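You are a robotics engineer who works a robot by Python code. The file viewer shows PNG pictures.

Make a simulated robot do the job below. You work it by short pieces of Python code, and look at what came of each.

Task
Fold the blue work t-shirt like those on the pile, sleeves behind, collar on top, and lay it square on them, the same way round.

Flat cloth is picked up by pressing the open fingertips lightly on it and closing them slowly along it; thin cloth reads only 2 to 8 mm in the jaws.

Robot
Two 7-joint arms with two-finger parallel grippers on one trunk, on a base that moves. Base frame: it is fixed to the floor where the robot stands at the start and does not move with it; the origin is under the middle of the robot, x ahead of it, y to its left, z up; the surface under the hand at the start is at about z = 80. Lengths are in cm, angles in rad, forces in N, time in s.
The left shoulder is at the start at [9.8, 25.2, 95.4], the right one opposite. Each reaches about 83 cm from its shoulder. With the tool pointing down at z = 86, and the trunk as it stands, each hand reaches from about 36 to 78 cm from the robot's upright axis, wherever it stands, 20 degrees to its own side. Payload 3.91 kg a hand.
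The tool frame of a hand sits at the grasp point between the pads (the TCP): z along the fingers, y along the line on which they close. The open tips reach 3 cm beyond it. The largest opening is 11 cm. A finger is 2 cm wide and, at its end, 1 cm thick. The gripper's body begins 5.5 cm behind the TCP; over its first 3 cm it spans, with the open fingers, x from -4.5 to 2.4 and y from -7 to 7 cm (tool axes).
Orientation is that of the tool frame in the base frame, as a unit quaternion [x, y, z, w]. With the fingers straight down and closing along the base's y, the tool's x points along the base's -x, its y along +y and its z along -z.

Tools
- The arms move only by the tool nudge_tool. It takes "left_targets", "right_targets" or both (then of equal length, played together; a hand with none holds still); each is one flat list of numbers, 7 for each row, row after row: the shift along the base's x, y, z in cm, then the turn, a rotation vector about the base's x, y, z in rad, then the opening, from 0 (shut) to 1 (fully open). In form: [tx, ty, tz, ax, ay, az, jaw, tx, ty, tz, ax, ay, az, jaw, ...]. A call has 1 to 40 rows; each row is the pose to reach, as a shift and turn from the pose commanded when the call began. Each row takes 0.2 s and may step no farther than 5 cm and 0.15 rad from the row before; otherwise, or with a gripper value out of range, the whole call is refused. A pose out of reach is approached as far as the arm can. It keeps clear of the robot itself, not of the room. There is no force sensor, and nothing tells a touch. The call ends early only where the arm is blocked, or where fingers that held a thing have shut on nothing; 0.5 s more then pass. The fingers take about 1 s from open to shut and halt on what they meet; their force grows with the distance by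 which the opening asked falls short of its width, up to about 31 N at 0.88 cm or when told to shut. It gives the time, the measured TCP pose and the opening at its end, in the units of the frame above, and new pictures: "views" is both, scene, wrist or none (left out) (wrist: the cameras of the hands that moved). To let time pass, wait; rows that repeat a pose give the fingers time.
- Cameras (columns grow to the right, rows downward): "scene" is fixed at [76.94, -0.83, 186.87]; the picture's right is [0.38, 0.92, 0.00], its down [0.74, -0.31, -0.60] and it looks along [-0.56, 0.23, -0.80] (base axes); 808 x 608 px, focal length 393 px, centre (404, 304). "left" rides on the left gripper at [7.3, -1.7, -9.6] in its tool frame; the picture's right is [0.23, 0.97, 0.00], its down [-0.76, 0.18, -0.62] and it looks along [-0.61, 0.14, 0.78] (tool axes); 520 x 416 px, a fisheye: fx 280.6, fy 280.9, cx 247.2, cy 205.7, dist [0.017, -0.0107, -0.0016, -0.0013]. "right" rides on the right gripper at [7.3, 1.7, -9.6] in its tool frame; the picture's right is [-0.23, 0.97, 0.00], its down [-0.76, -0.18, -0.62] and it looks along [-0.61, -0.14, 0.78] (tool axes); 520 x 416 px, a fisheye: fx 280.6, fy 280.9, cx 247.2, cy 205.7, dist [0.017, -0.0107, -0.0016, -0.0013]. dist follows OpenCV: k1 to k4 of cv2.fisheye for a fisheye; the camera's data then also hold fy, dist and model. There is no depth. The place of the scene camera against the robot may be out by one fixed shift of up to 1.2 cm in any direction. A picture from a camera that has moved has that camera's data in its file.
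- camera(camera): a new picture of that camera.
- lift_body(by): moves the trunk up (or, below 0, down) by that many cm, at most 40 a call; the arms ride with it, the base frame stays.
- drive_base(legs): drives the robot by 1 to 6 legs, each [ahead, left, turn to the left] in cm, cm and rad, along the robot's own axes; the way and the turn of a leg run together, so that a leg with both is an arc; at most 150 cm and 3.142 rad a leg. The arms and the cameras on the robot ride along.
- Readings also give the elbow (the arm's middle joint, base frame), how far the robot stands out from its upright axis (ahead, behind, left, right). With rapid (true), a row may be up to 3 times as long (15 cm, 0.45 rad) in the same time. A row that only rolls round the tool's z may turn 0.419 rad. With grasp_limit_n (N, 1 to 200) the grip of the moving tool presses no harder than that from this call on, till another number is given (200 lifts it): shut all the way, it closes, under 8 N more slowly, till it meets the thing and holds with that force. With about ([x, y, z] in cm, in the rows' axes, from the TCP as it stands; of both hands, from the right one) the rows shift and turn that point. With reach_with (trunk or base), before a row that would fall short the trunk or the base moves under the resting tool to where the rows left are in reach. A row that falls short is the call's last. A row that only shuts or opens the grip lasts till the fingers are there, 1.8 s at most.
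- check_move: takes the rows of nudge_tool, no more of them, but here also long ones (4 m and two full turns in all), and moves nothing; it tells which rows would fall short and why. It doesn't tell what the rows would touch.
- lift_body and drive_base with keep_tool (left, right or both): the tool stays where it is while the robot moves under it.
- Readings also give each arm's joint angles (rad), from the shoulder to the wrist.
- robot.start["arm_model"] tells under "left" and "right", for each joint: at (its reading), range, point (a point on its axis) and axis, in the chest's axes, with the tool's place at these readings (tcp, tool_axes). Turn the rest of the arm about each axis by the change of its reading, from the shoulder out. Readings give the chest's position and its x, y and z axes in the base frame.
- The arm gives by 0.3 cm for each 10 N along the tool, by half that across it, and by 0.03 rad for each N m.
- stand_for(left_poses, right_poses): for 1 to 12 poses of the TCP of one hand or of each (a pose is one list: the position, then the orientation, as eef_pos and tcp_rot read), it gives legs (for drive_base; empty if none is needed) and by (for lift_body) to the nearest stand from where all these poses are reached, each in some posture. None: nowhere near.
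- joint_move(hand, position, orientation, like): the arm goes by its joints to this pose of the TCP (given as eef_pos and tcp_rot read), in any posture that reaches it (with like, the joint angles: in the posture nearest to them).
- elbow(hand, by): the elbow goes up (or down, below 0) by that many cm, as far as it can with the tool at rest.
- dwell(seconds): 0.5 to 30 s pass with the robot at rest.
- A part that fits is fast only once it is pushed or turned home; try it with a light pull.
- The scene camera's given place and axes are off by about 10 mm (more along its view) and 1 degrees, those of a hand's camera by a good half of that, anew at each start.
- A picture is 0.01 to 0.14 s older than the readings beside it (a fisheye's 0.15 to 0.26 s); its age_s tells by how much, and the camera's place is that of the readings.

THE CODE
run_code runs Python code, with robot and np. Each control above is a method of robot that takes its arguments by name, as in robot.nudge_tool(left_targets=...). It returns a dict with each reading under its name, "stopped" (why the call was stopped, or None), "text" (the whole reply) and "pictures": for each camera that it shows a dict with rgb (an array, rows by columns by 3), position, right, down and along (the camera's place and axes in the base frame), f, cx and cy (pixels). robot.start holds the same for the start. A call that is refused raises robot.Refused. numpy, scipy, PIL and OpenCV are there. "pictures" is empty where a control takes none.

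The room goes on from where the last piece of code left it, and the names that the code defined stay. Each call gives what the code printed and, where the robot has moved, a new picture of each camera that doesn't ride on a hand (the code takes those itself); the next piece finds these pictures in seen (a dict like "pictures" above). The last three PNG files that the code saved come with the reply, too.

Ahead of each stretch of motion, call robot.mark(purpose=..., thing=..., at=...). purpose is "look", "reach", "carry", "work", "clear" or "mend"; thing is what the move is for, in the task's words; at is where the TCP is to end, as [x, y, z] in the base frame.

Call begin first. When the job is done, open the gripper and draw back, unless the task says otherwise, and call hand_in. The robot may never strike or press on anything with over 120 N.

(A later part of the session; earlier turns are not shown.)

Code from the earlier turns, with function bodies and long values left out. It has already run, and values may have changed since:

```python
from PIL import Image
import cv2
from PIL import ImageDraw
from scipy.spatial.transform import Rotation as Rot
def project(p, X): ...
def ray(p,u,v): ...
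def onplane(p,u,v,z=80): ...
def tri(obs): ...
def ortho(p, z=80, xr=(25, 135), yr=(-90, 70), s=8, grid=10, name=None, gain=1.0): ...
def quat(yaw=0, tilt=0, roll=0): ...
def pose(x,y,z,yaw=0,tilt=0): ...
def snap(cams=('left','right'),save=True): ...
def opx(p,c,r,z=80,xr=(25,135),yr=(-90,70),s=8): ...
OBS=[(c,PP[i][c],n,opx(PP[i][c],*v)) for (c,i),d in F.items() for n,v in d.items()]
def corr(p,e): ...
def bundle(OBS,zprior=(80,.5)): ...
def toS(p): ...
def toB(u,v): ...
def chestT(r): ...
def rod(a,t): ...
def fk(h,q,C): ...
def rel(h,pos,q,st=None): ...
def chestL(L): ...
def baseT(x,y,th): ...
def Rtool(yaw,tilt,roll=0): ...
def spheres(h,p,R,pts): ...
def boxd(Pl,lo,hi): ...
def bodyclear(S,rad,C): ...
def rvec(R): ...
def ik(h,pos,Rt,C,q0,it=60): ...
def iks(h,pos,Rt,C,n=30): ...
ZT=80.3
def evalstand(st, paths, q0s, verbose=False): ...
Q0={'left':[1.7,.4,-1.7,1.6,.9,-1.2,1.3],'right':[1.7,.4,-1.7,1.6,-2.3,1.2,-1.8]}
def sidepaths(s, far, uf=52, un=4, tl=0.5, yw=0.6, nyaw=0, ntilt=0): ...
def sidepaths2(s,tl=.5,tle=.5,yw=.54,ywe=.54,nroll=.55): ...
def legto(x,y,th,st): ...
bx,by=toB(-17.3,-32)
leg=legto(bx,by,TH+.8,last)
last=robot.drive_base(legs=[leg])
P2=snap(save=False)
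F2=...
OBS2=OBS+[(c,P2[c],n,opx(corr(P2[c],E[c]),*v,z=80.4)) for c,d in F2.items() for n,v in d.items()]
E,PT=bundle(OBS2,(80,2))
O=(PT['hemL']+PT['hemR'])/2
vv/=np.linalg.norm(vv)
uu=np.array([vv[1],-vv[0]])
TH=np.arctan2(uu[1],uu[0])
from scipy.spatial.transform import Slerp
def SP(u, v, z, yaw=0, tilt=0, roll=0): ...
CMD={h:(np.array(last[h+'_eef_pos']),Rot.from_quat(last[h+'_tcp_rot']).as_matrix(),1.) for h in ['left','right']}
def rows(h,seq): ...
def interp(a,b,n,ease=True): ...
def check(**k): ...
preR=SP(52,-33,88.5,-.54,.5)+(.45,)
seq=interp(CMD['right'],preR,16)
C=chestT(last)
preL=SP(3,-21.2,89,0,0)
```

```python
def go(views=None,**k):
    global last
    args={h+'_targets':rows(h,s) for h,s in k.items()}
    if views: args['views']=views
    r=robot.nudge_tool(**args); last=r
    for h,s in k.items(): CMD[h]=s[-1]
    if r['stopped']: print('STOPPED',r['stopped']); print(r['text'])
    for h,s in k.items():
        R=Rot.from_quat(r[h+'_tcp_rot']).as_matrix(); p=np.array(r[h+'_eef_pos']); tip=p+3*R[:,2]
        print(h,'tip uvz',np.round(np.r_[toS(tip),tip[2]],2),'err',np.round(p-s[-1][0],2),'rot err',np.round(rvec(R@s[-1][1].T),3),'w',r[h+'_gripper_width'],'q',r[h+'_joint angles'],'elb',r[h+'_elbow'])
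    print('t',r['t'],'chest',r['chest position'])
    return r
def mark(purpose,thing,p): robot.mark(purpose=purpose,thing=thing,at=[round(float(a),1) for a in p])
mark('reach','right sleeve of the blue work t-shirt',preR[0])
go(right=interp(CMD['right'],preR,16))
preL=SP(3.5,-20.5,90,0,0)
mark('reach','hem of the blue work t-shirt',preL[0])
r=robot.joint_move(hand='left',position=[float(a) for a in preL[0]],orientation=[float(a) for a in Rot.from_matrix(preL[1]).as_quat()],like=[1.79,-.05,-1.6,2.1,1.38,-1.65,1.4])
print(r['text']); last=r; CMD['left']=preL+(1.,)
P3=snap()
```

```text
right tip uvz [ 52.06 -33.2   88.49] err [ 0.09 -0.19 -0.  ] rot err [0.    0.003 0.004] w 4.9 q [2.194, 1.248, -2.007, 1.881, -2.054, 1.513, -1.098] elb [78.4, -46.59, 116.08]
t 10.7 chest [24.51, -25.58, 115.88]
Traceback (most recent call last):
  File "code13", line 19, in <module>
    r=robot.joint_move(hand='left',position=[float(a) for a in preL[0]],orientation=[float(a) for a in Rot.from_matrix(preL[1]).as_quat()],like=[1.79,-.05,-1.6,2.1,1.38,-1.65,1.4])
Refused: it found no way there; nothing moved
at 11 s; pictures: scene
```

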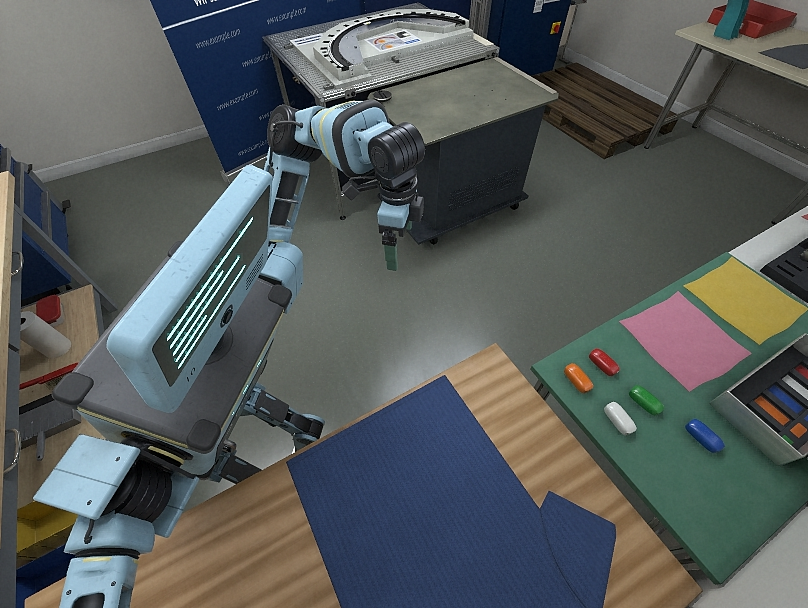

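```python
qn=np.array(last['left_joint angles']); C=chestT(last); B=baseT(*last['robot x, y, heading'])
pn=fk('left',qn,C)[0]
def dev(q1):
    p1=fk('left',q1,C)[0]; d=p1-pn; mx=0; zmin=1e9; cl=1e9
    for t in np.linspace(0,1,25):
        p,R,pts,_=fk('left',qn+(q1-qn)*t,C); s=np.clip((p-pn)@d/(d@d),0,1); mx=max(mx,np.linalg.norm(p-pn-s*d)); zmin=min(zmin,p[2])
        cl=min(cl,bodyclear(*spheres('left',p,R,pts),C).min())
    return round(mx,1),round(zmin-min(pn[2],p1[2]),1),round(cl,1)
res=[]
for x in [25,32,40]:
  for y in [0,15,25,35,45]:
    for z in [95,105,115]:
        pos=(B@[x,y,z,1])[:3]; Rt=rod([0,0,1],TH)@Rtool(0.4,0)
        for q0 in ([1.5,.6,-1.4,2,1.2,-1.5,1.4],[2,.6,-2,2,1.4,-1.3,1.4],[1.1,1,-1,2,1.2,-1.7,1.2]):
            q,e=ik('left',pos,Rt,C,q0)
            if e<.1: res.append((dev(q),(x,y,z),np.round(q,2)))
res.sort(key=lambda a:a[0][0])
for a in res[:25]: print(a)
P3=snap(('right',))
```

```text
((np.float64(7.6), np.float64(0.0), np.float64(10.3)), (25, 45, 115), array([ 1.46,  1.91, -0.45,  2.23,  2.1 , -1.91,  0.11]))
((np.float64(9.2), np.float64(0.0), np.float64(10.3)), (25, 45, 105), array([ 1.33,  2.09, -0.75,  2.39,  1.93, -1.47,  0.01]))
((np.float64(11.1), np.float64(0.0), np.float64(10.3)), (32, 45, 105), array([ 1.33,  1.73, -0.65,  2.21,  1.8 , -1.71,  0.13]))
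((np.float64(11.8), np.float64(0.0), np.float64(10.3)), (25, 45, 95), array([ 1.08,  2.07, -0.94,  2.44,  1.66, -1.12,  0.08]))
((np.float64(12.7), np.float64(0.0), np.float64(10.3)), (25, 45, 105), array([ 1.81,  1.93, -1.06,  2.39,  1.85, -1.73,  0.1 ]))
((np.float64(12.9), np.float64(0.0), np.float64(10.3)), (32, 45, 95), array([ 1.14,  1.77, -0.83,  2.25,  1.61, -1.38,  0.14]))
((np.float64(14.4), np.float64(0.0), np.float64(10.3)), (32, 35, 105), array([ 1.47,  1.39, -0.63,  2.38,  1.8 , -1.91,  0.58]))
((np.float64(14.4), np.float64(0.0), np.float64(10.3)), (32, 45, 105), array([ 1.81,  1.68, -1.07,  2.21,  1.77, -1.79,  0.15]))
((np.float64(15.2), np.float64(0.0), np.float64(10.3)), (25, 45, 95), array([ 1.59,  1.96, -1.29,  2.44,  1.59, -1.38,  0.09]))
((np.float64(15.4), np.float64(-0.0), np.float64(10.3)), (25, 35, 115), array([ 2.85,  1.48, -1.62,  2.4 ,  2.24, -2.  ,  0.67]))
((np.float64(15.6), np.float64(0.0), np.float64(4.8)), (25, 25, 115), array([ 2.12,  1.02, -0.82,  2.47,  2.32, -2.01,  1.24]))
((np.float64(15.7), np.float64(0.0), np.float64(4.8)), (25, 25, 115), array([ 2.15,  1.03, -0.84,  2.47,  2.32, -2.  ,  1.23]))
((np.float64(15.7), np.float64(0.0), np.float64(10.3)), (40, 45, 105), array([ 1.47,  1.38, -0.68,  1.96,  1.62, -1.94,  0.14]))
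((np.float64(16.1), np.float64(0.0), np.float64(10.3)), (32, 35, 95), array([ 1.24,  1.47, -0.8 ,  2.43,  1.52, -1.62,  0.52]))
((np.float64(16.4), np.float64(0.0), np.float64(10.3)), (32, 35, 105), array([ 1.87,  1.44, -1.07,  2.38,  1.82, -1.83,  0.56]))
((np.float64(16.4), np.float64(0.0), np.float64(10.3)), (32, 45, 95), array([ 1.62,  1.72, -1.25,  2.25,  1.57, -1.48,  0.14]))
((np.float64(16.5), np.float64(0.0), np.float64(10.3)), (40, 45, 95), array([ 1.27,  1.44, -0.8 ,  2.  ,  1.5 , -1.64,  0.12]))
((np.float64(17.6), np.float64(-0.8), np.float64(10.3)), (32, 35, 115), array([ 2.76,  1.34, -1.7 ,  2.22,  2.09, -1.93,  0.56]))
((np.float64(17.6), np.float64(0.0), np.float64(10.3)), (40, 45, 105), array([ 1.84,  1.43, -1.1 ,  1.96,  1.66, -1.86,  0.13]))
((np.float64(17.7), np.float64(0.0), np.float64(4.8)), (25, 25, 115), array([ 2.77,  1.15, -1.55,  2.47,  2.34, -1.75,  0.99]))
((np.float64(17.8), np.float64(0.0), np.float64(10.3)), (25, 45, 105), array([ 2.65,  1.88, -1.73,  2.39,  1.79, -2.01,  0.17]))
((np.float64(18.3), np.float64(0.0), np.float64(0.1)), (25, 15, 115), array([ 2.66,  0.76, -1.43,  2.41,  2.32, -1.6 ,  1.29]))
((np.float64(18.3), np.float64(-2.5), np.float64(10.3)), (40, 45, 115), array([ 2.69,  1.34, -1.76,  1.82,  1.85, -1.97,  0.12]))
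((np.float64(18.5), np.float64(0.0), np.float64(10.3)), (32, 35, 95), array([ 1.67,  1.49, -1.25,  2.43,  1.53, -1.57,  0.53]))
((np.float64(18.6), np.float64(0.0), np.float64(0.1)), (25, 15, 115), array([ 2.15,  0.58, -0.89,  2.41,  2.25, -1.95,  1.59]))
at 11 s; pictures: right.png
```

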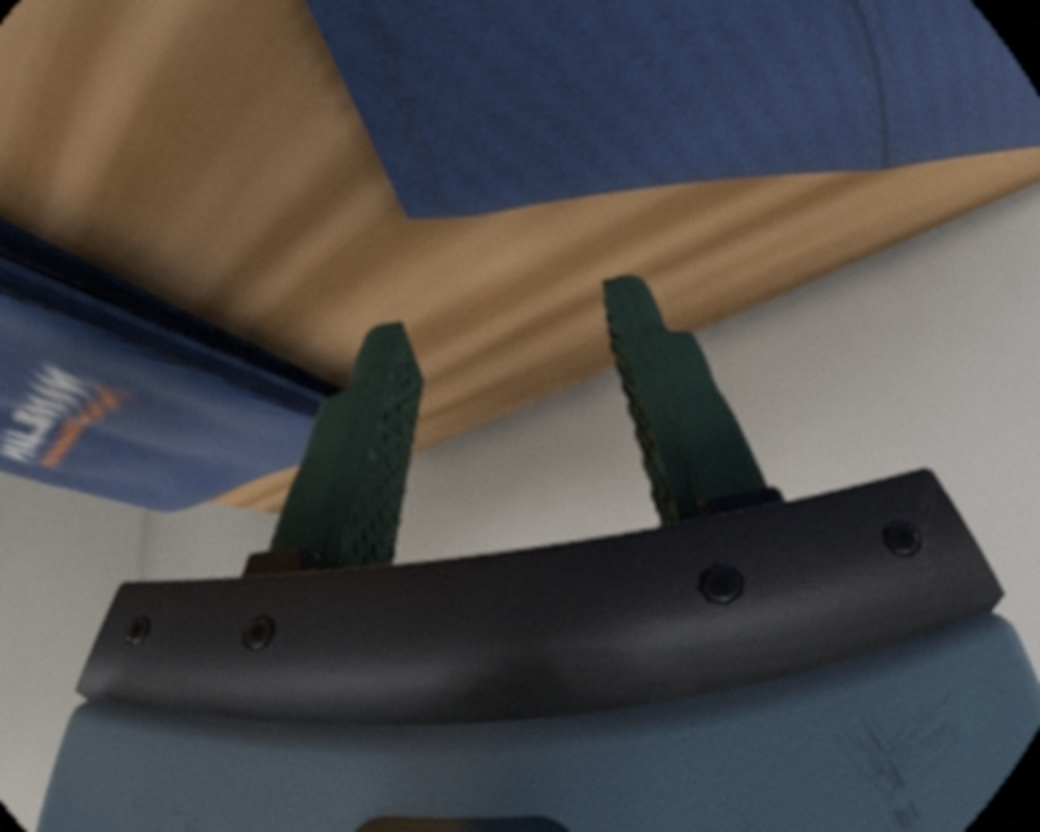

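```python
done=False
for (x,y,z) in [(28,12,105),(28,18,106),(28,24,107),(30,30,105),(32,35,104)]:
    pos=(B@[x,y,z,1])[:3]; Rt=rod([0,0,1],TH)@Rtool(0.3,0)
    q,e=ik('left',pos,Rt,C,[1.9,.8,-1.3,2.3,1.8,-1.7,1.0]); print((x,y,z),np.round(q,2),round(e,2),dev(q))
    mark('reach','hem of the blue work t-shirt',preL[0])
    try:
        r=robot.joint_move(hand='left',position=[float(a) for a in pos],orientation=[float(a) for a in Rot.from_matrix(Rt).as_quat()],like=[float(a) for a in q])
        done=True; last=r; CMD['left']=(pos,Rt,1.); print(r['text']); break
    except robot.Refused as ex: print('refused',ex)
if done:
    preL=SP(3.2,-21,87,0,0)+(.42,)
    seq=interp(CMD['left'],preL,11)
    check(left=seq+[SP(3,-21.2,80,0,0)+(.4,),SP(3,-13.5,86,0,0,-.3)+(0,),SP(3,-8,82,0,0,-.55)+(0,)])
```

```text
(28, 12, 105) [ 2.08  0.6  -1.26  2.46  1.88 -1.75  1.39] 0.0 (np.float64(21.6), np.float64(0.0), np.float64(1.2))
t: 15.6
left_eef_pos: [28.77, 0.97, 105.01]
left_tcp_rot: [-0.214, 0.977, -0.003, 0.001]
left_gripper_width: 11.02
left_joint angles: [2.1, 0.613, -1.279, 2.461, 1.883, -1.723, 1.375]
left_elbow: [8.7, 23.9, 118.31]
right_eef_pos: [89.94, -20.56, 91.16]
right_tcp_rot: [0.194, 0.95, -0.049, 0.241]
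right_gripper_width: 4.9
right_joint angles: [2.196, 1.246, -2.007, 1.881, -2.054, 1.513, -1.098]
right_elbow: [78.4, -46.59, 116.08]
trunk travel left (down, up): [-41.3, 10.1]
robot x, y, heading: [21.73, -28.69, 0.933]
stands out: [52.0, 29.0, 49.0, 63.0]
chest position: [24.51, -25.56, 115.88]
chest axes: [[0.5346, 0.7273, -0.4305], [-0.8058, 0.5922, -0.0001], [0.2549, 0.3469, 0.9026]]
every row is in reach
at 16 s; pictures: scene
```

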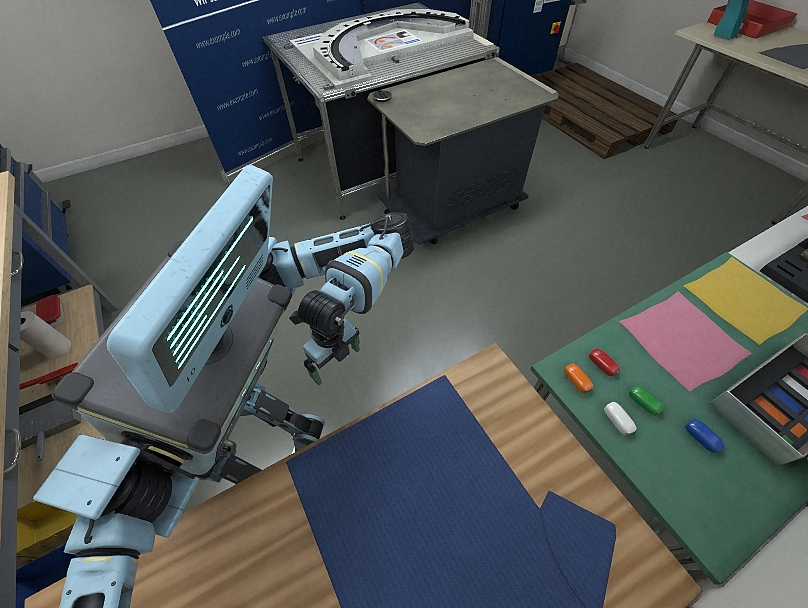

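```python
go(left=interp(CMD['left'],preL,10))
P3=snap()
def orthoS(p,z=80.6,ur=(-6,78),vr=(-45,45),s=10,grid=5,name=None,gain=1.3,cam=None,marks=()):
    if cam: p=corr(p,E[cam])
    us=ur[1]-(np.arange(int((ur[1]-ur[0])*s))+.5)/s; vs=vr[1]-(np.arange(int((vr[1]-vr[0])*s))+.5)/s
    U,V=np.meshgrid(us,vs,indexing='ij'); XY=O+U[...,None]*uu+V[...,None]*vv
    uv=project(p,np.concatenate([XY,np.full(U.shape+(1,),z)],-1)).astype(np.float32)
    im=np.clip(cv2.remap(p['rgb'],uv[...,0],uv[...,1],cv2.INTER_CUBIC).astype(float)*gain,0,255).astype(np.uint8)
    I=Image.fromarray(im); D=ImageDraw.Draw(I,'RGBA')
    for x in range(int(np.ceil(ur[0]/grid)*grid),int(ur[1])+1,grid):
        r=(ur[1]-x)*s; D.line([(0,r),(I.width,r)],fill=(255,255,255,45)); D.text((2,r-11),str(x),fill=(255,255,0,255))
    for y in range(int(np.ceil(vr[0]/grid)*grid),int(vr[1])+1,grid):
        c=(vr[1]-y)*s; D.line([(c,0),(c,I.height)],fill=(255,255,255,45)); D.text((c+2,2),str(y),fill=(255,255,0,255))
    for (a,b) in marks:
        c=(vr[1]-b)*s; r=(ur[1]-a)*s; D.ellipse([c-3,r-3,c+3,r+3],outline=(255,0,0,255))
    if name: I.save(name)
    return I
def side(ims,name):
    W=sum(i.width for i in ims); H=max(i.height for i in ims); I=Image.new('RGB',(W,H)); x=0
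    for i in ims: I.paste(i,(x,0)); x+=i.width
    I.save(name)
mk=[toS(p) for p in PT.values()]
side([orthoS(P3['left'],cam='left',ur=(-5,25),vr=(-35,-5),s=22,marks=mk),orthoS(P3['right'],cam='right',ur=(42,72),vr=(-45,-15),s=22,marks=mk)],'a.png')
```

```text
left tip uvz [  3.2  -21.05  87.  ] err [ 0.02 -0.05  0.  ] rot err [-0.     0.002 -0.003] w 4.61 q [1.869, -0.106, -1.688, 2.101, 1.396, -1.557, 1.407] elb [29.68, 12.98, 109.89]
t 18.2 chest [24.5, -25.57, 115.91]
at 18 s; pictures: scene, left.png, right.png, a.png
```

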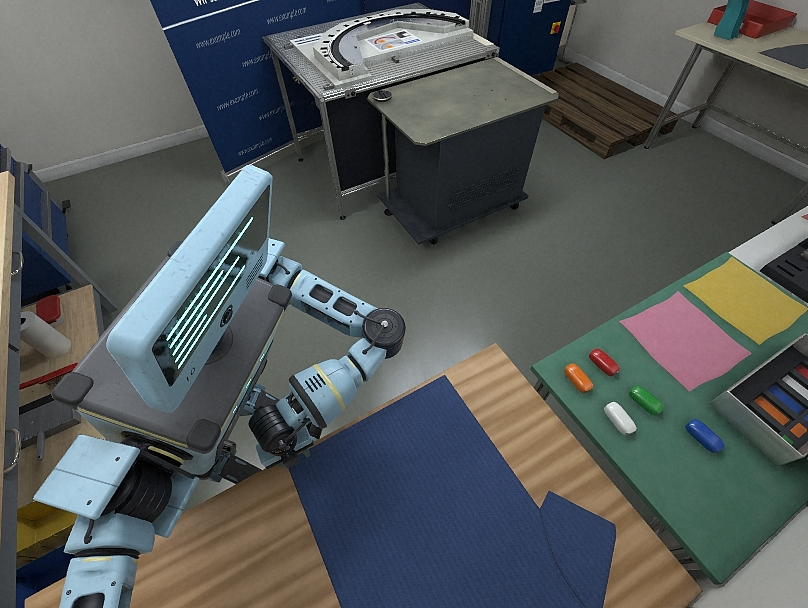

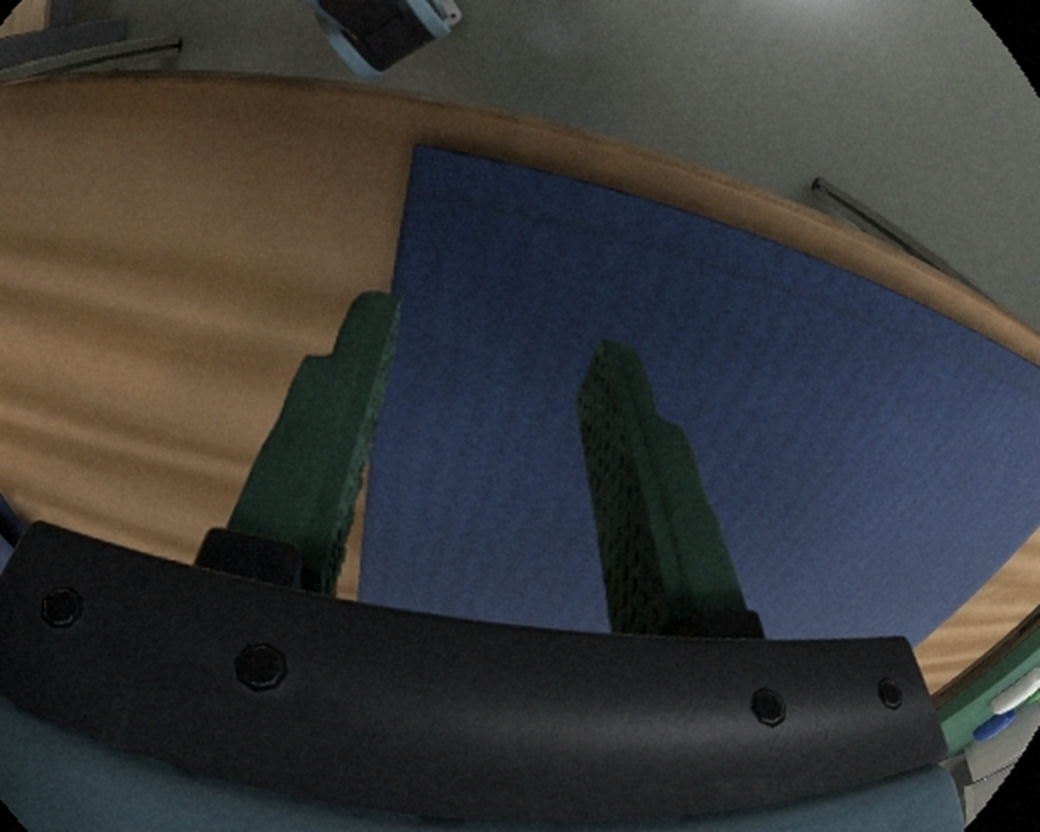

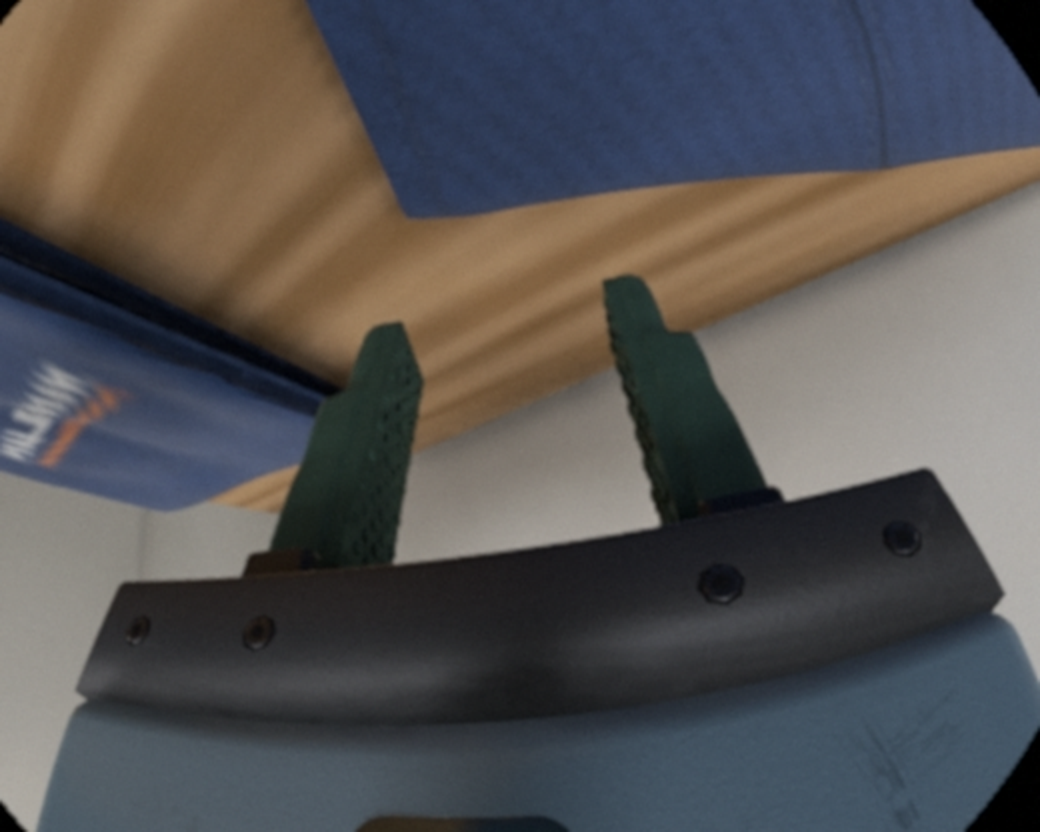

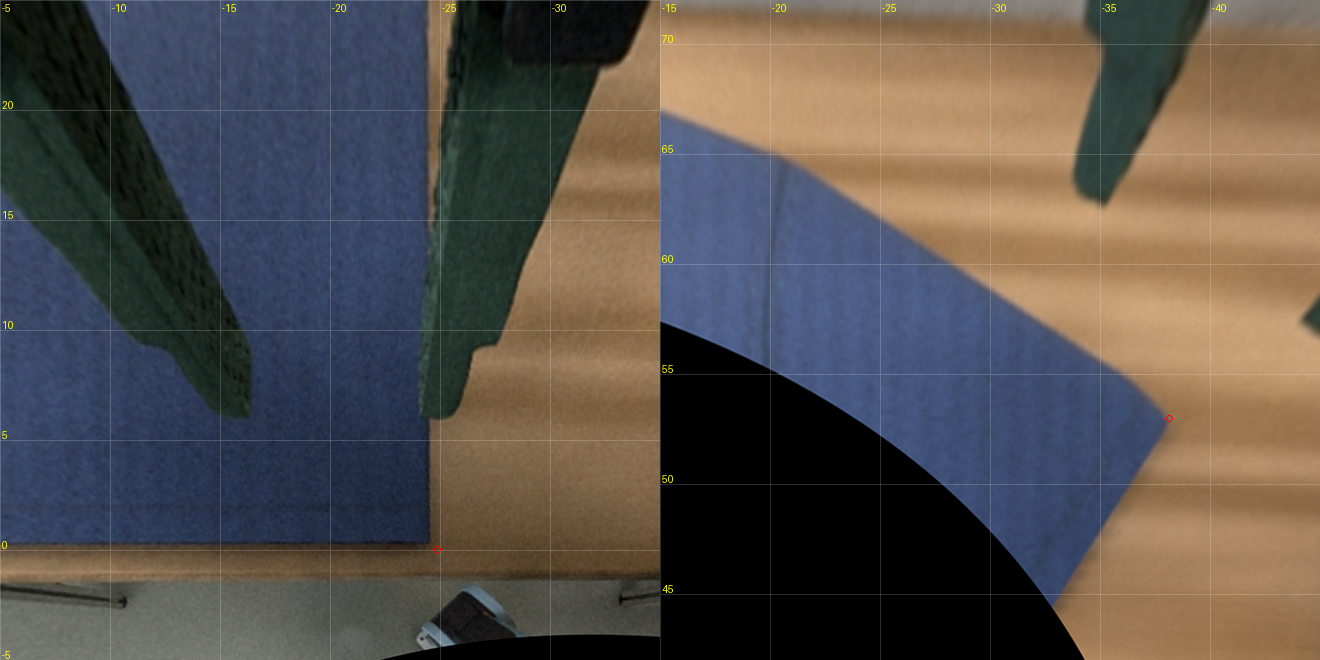

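```python
def gL(z,j=.42): return SP(3.2,-20.9,z,0,0)+(j,)
def gR(z,j=.45): return SP(52,-32.8,z,-.54,.5)+(j,)
mark('reach','right sleeve and hem corner of the blue work t-shirt',gR(80.5)[0])
go(left=interp(CMD['left'],gL(80.7),6),right=interp(CMD['right'],gR(81.0),6))
```

```text
left tip uvz [  3.22 -20.9   80.65] err [ 0.03 -0.   -0.05] rot err [-0.     0.004 -0.003] w 4.61 q [1.773, -0.098, -1.831, 2.042, 1.251, -1.477, 1.377] elb [29.0, 12.7, 106.48]
right tip uvz [ 52.1  -32.91  81.02] err [ 0.12 -0.1   0.03] rot err [0.    0.003 0.004] w 4.9 q [2.049, 1.171, -2.072, 1.794, -2.131, 1.351, -1.0] elb [78.92, -44.2, 114.21]
t 19.7 chest [24.48, -25.62, 116.0]
at 20 s; pictures: scene
```

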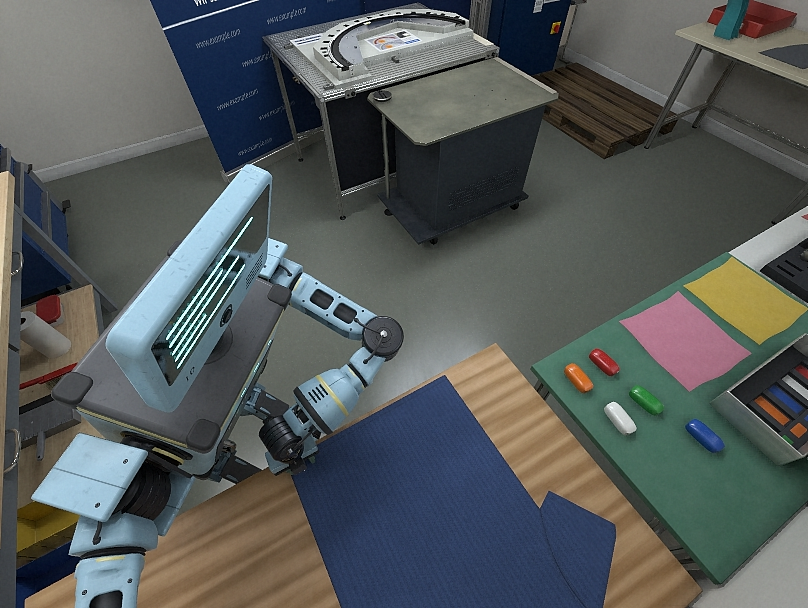

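```python
P4=snap(save=False)
go(left=interp(CMD['left'],gL(80.1),2),right=interp(CMD['right'],gR(80.4),2))
P5=snap(save=False)
def crop(p,box=(130,90,390,260),k=3): 
    im=Image.fromarray(np.clip(p['rgb']*1.5,0,255).astype(np.uint8)).crop(box); return im.resize((im.width*k,im.height*k),Image.LANCZOS)
side([crop(P4['left']),crop(P4['right'])],'a.png'); side([crop(P5['left']),crop(P5['right'])],'b.png')
```

```text
left tip uvz [  3.18 -20.93  80.42] err [-0.02 -0.04  0.32] rot err [ 0.004 -0.002 -0.003] w 4.61 q [1.766, -0.099, -1.838, 2.037, 1.241, -1.473, 1.377] elb [29.0, 12.58, 106.4]
right tip uvz [ 52.1  -32.89  80.93] err [ 0.09 -0.09  0.53] rot err [ 0.005 -0.007  0.003] w 4.9 q [2.042, 1.169, -2.07, 1.792, -2.142, 1.347, -0.99] elb [78.92, -44.2, 114.21]
t 20.4 chest [24.36, -25.67, 116.03]
at 20 s; pictures: scene, a.png, b.png
```

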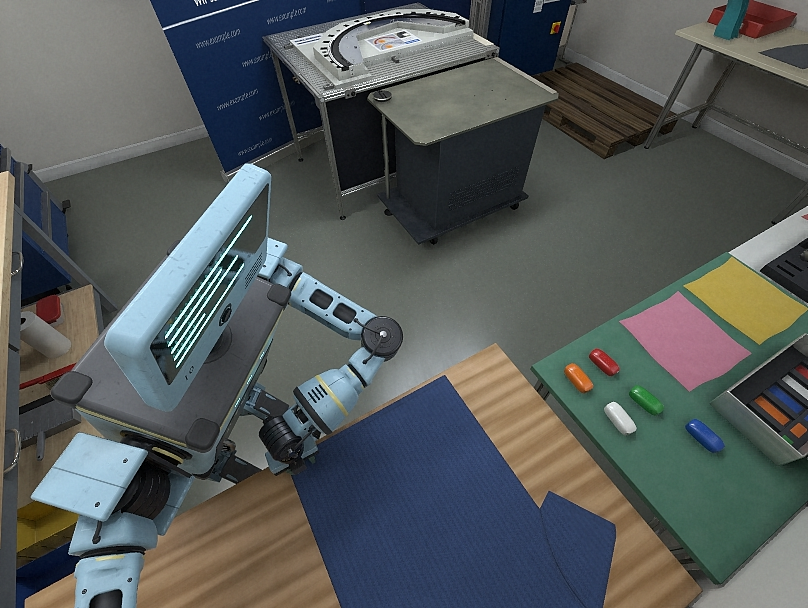

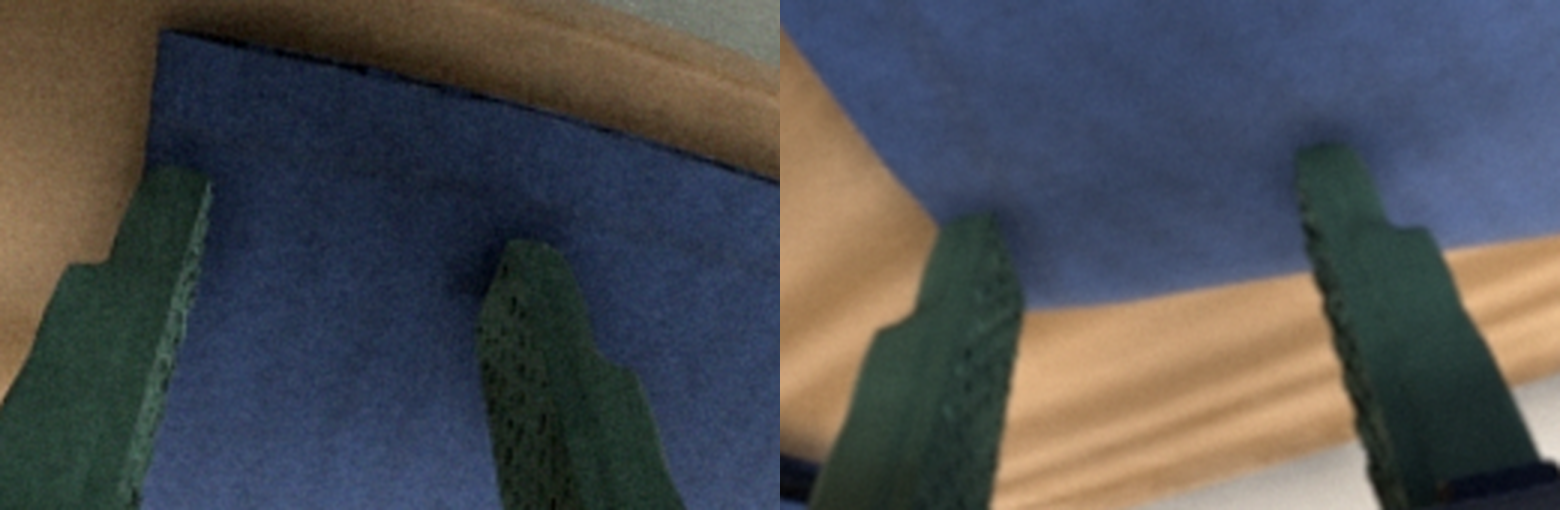

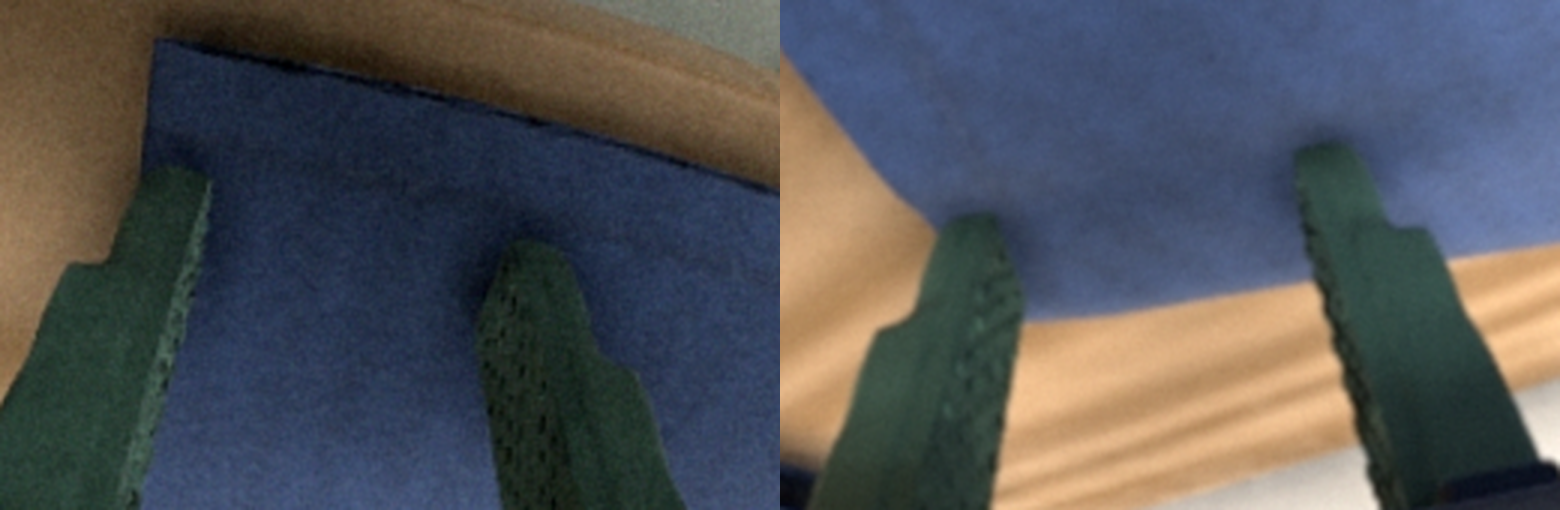

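```python
def pinch(u,v,z,yaw,tilt,j0,s,n=10,keep=1.0,wend=.4):
    # s=+1: the finger on the tool's +y (left) side stays, s=-1: the other one
    out=[]; d=np.array([-np.sin(yaw),np.cos(yaw)])*s
    for i in range(1,n+1):
        j=j0*(1-i/n); sh=keep*(j0*11-max(j*11,wend))/2
        out.append(SP(u+d[0]*sh,v+d[1]*sh,z,yaw,tilt)+(j,))
    return out+[out[-1]]
sl=pinch(3.2,-20.9,80.22,0,0,.42,1); sr=pinch(52,-32.8,80.68,-.54,.5,.45,1)
mark('reach','right sleeve and hem corner of the blue work t-shirt',sr[-1][0])
go(left=sl,right=sr)
P6=snap(save=False); side([crop(P6['left'],(80,30,440,290),2),crop(P6['right'],(80,30,440,290),2)],'a.png')
```

```text
left tip uvz [  3.2  -18.91  80.45] err [ 0.01 -0.12  0.23] rot err [ 0.002 -0.002  0.001] w 0.32 q [1.78, -0.042, -1.836, 2.059, 1.243, -1.464, 1.346] elb [27.71, 14.1, 106.7]
right tip uvz [ 53.18 -30.95  80.98] err [ 0.01 -0.1   0.3 ] rot err [ 0.001 -0.006  0.   ] w 0.36 q [2.03, 1.105, -2.051, 1.716, -2.11, 1.346, -1.007] elb [79.09, -41.99, 113.99]
t 23.3 chest [24.39, -25.66, 116.01]
at 23 s; pictures: scene, a.png
```

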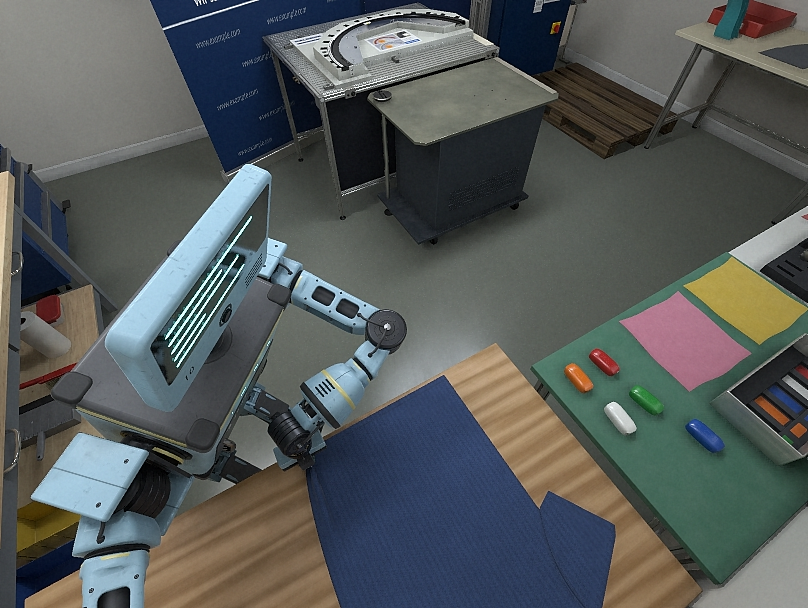

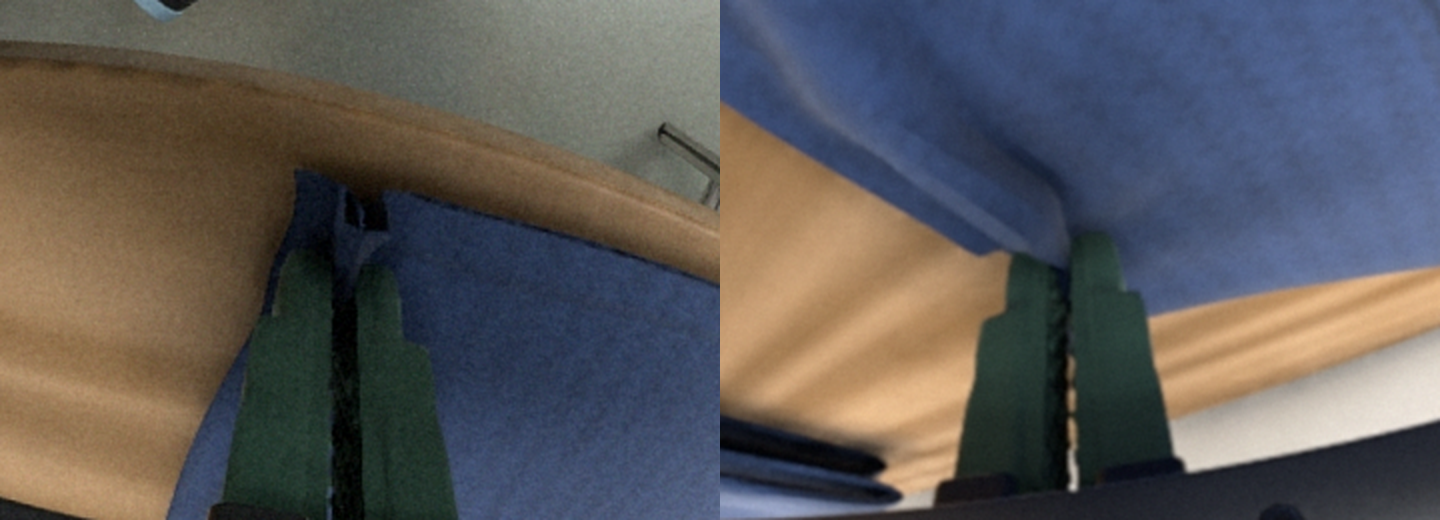

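```python
def ease(t): return .4*t+.6*(1-np.cos(np.pi*t))/2
n=17; sl=[];sr=[]
for i in range(1,n+1):
    f=ease(i/n); a=np.pi*f
    v0,v1=-18.8,-9.0
    sl.append(SP(3.2,(v0+v1)/2+(v0-v1)/2*np.cos(a),80.5+1.4*f+3.9*np.sin(a),0,0,-.55*f)+(0,))
    v0,v1=-30.9,3.0
    sr.append(SP(53.2,(v0+v1)/2+(v0-v1)/2*np.cos(a),81+1.4*f+12.5*np.sin(a),-.54+1.0*f,.5,-.08*f)+(0,))
check(left=sl,right=sr)
r=robot.check_move(left_targets=rows('left',sl),right_targets=rows('right',sr))
if 'every row' in r['text']:
    mark('work','right side of the blue work t-shirt',sr[-1][0])
    go(left=sl,right=sr)
    P7=snap()
    orthoS(robot.camera(camera='scene')['pictures']['scene'],cam='scene',name='a.png')
```

```text
every row is in reach
left tip uvz [ 3.24 -9.05 81.95] err [ 0.04 -0.03  0.04] rot err [-0.002 -0.003 -0.001] w 0.32 q [1.639, 0.517, -1.609, 1.997, 1.632, -1.171, 0.585] elb [10.8, 21.7, 103.82]
right tip uvz [53.3   2.94 82.43] err [ 0.11 -0.05  0.03] rot err [ 0.007  0.002 -0.005] w 0.32 q [1.925, 0.356, -1.901, 0.894, -1.909, 1.011, -2.065] elb [72.0, -18.58, 111.21]
t 27.1 chest [24.5, -25.61, 115.94]
at 27 s; pictures: scene, left.png, right.png, a.png
```

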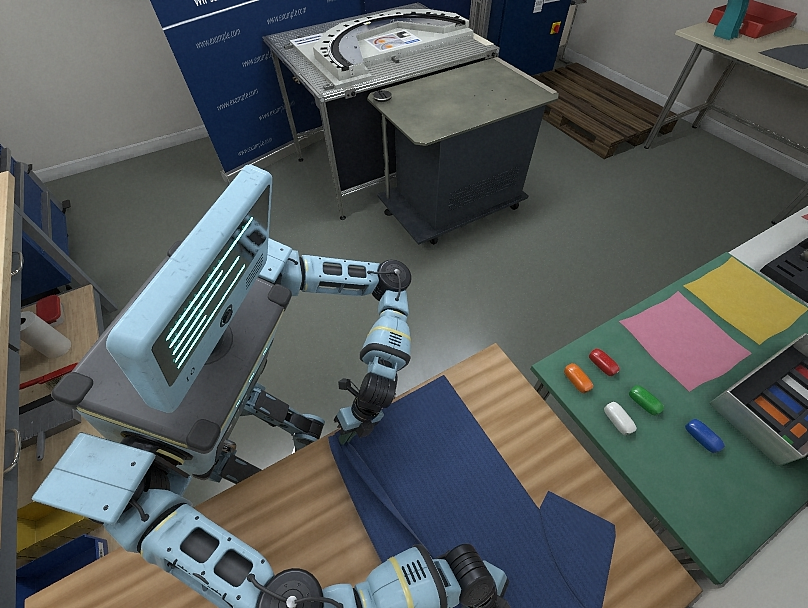

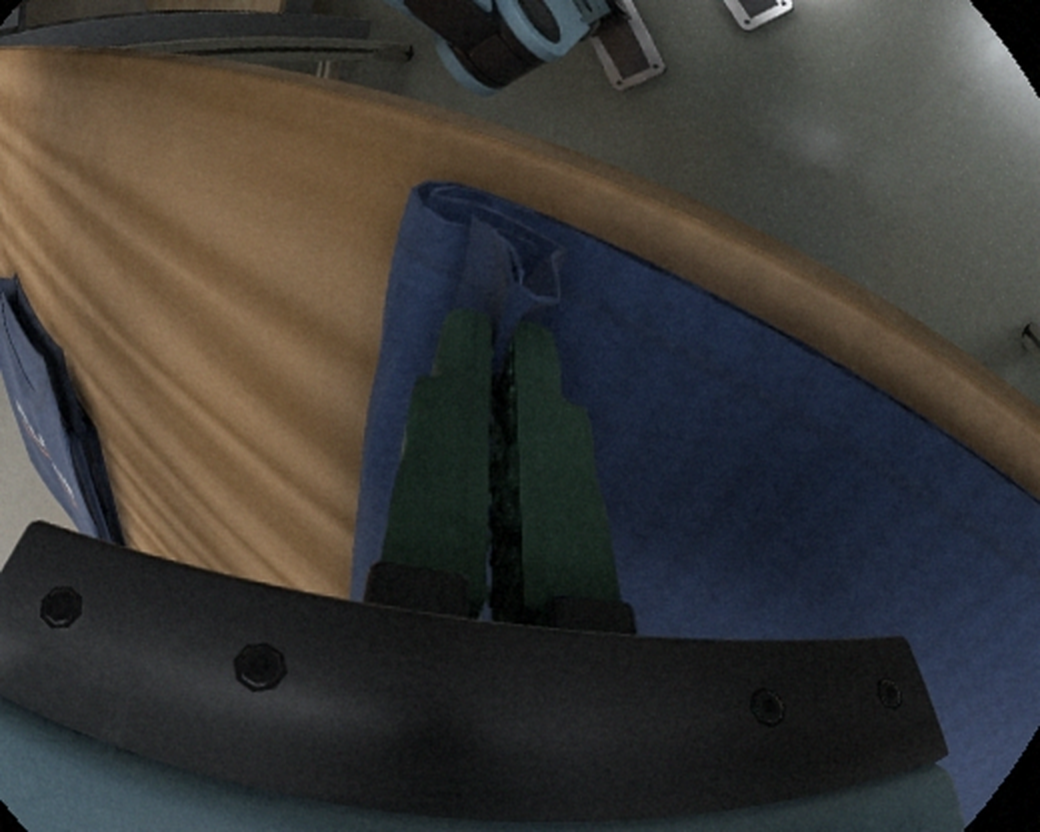

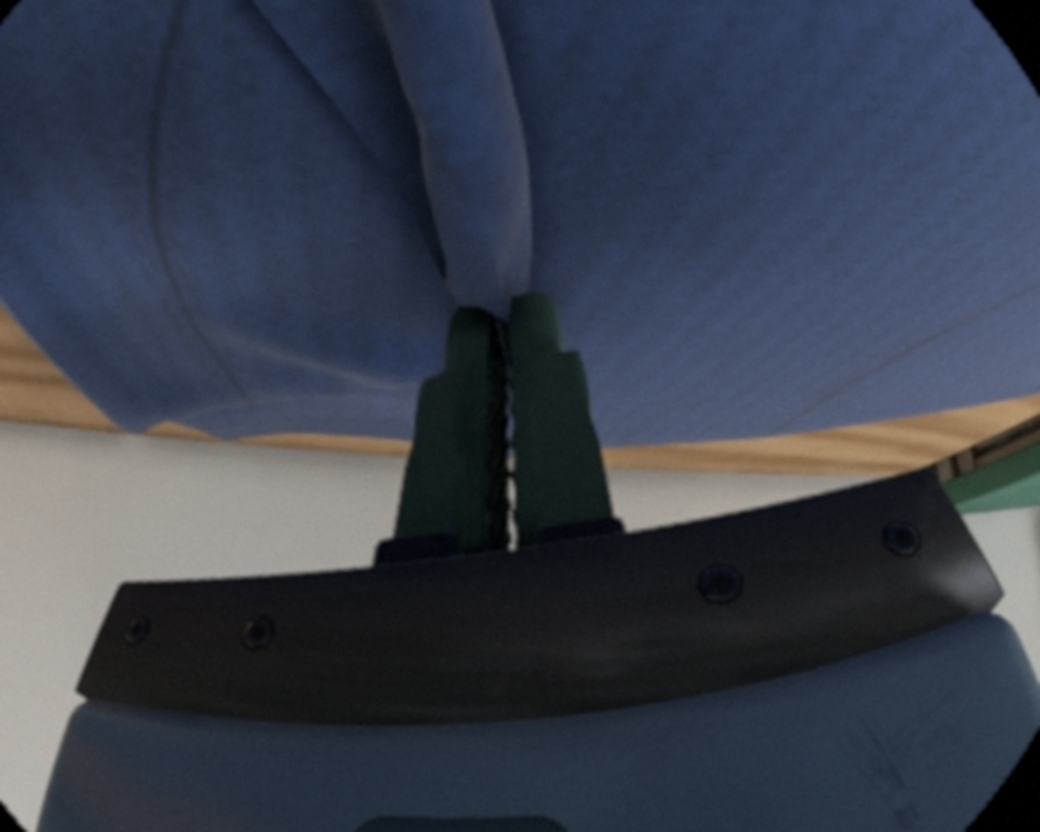

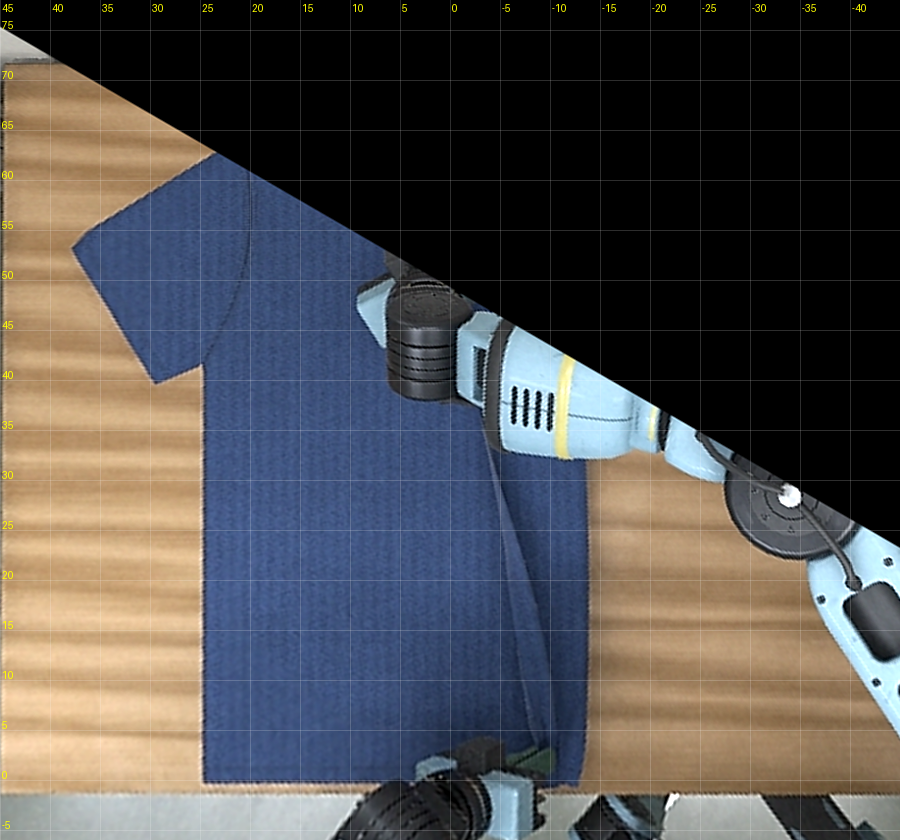

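```python
sl=[SP(3.2,-9.0,82.1,0,0,-.55)+(.12,),SP(3.2,-8.9,82.4,0,0,-.55)+(.25,),SP(3.2,-8.6,82.9,0,0,-.55)+(.36,),SP(3.2,-8.0,84,0,0,-.52)+(.42,)]
sr=[SP(53.2,3,82.4,.46,.5,-.08)+(.12,),SP(53.2,3.2,82.5,.46,.5,-.08)+(.25,),SP(53.2,3.5,82.9,.46,.5,-.08)+(.36,),SP(53,3.8,84,.46,.5,-.08)+(.45,)]
sl+=interp(sl[-1],SP(3.2,-4,93,0,0,0)+(.42,),6)
sr+=interp(sr[-1],SP(51,5,94,.5,.5,0)+(.45,),6)
check(left=sl,right=sr)
mark('clear','blue work t-shirt',sr[-1][0])
go(left=sl,right=sr)
P8=snap(save=False); P8['scene']=robot.camera(camera='scene')['pictures']['scene']
side([orthoS(P8['left'],cam='left',vr=(-30,30),z=81),orthoS(P8['right'],cam='right',vr=(-30,30),z=81)],'a.png')
orthoS(P8['scene'],cam='scene',name='b.png',z=81)
side([Image.fromarray(P8[h]['rgb']).resize((780,624),Image.LANCZOS) for h in ('left','right')],'c.png')
```

```text
every row is in reach
left tip uvz [ 3.21 -3.97 92.97] err [-0.02  0.03 -0.03] rot err [ 0.    -0.006  0.005] w 4.61 q [2.053, 0.387, -1.613, 2.169, 1.581, -1.525, 0.979] elb [16.32, 22.29, 116.19]
right tip uvz [50.99  4.87 94.08] err [ 0.02 -0.12  0.09] rot err [-0.003  0.006 -0.001] w 4.93 q [2.105, 0.422, -1.817, 1.063, -1.822, 1.15, -2.094] elb [73.38, -20.21, 117.19]
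t 29.6 chest [24.48, -25.61, 115.97]
at 30 s; pictures: scene, a.png, b.png, c.png
```

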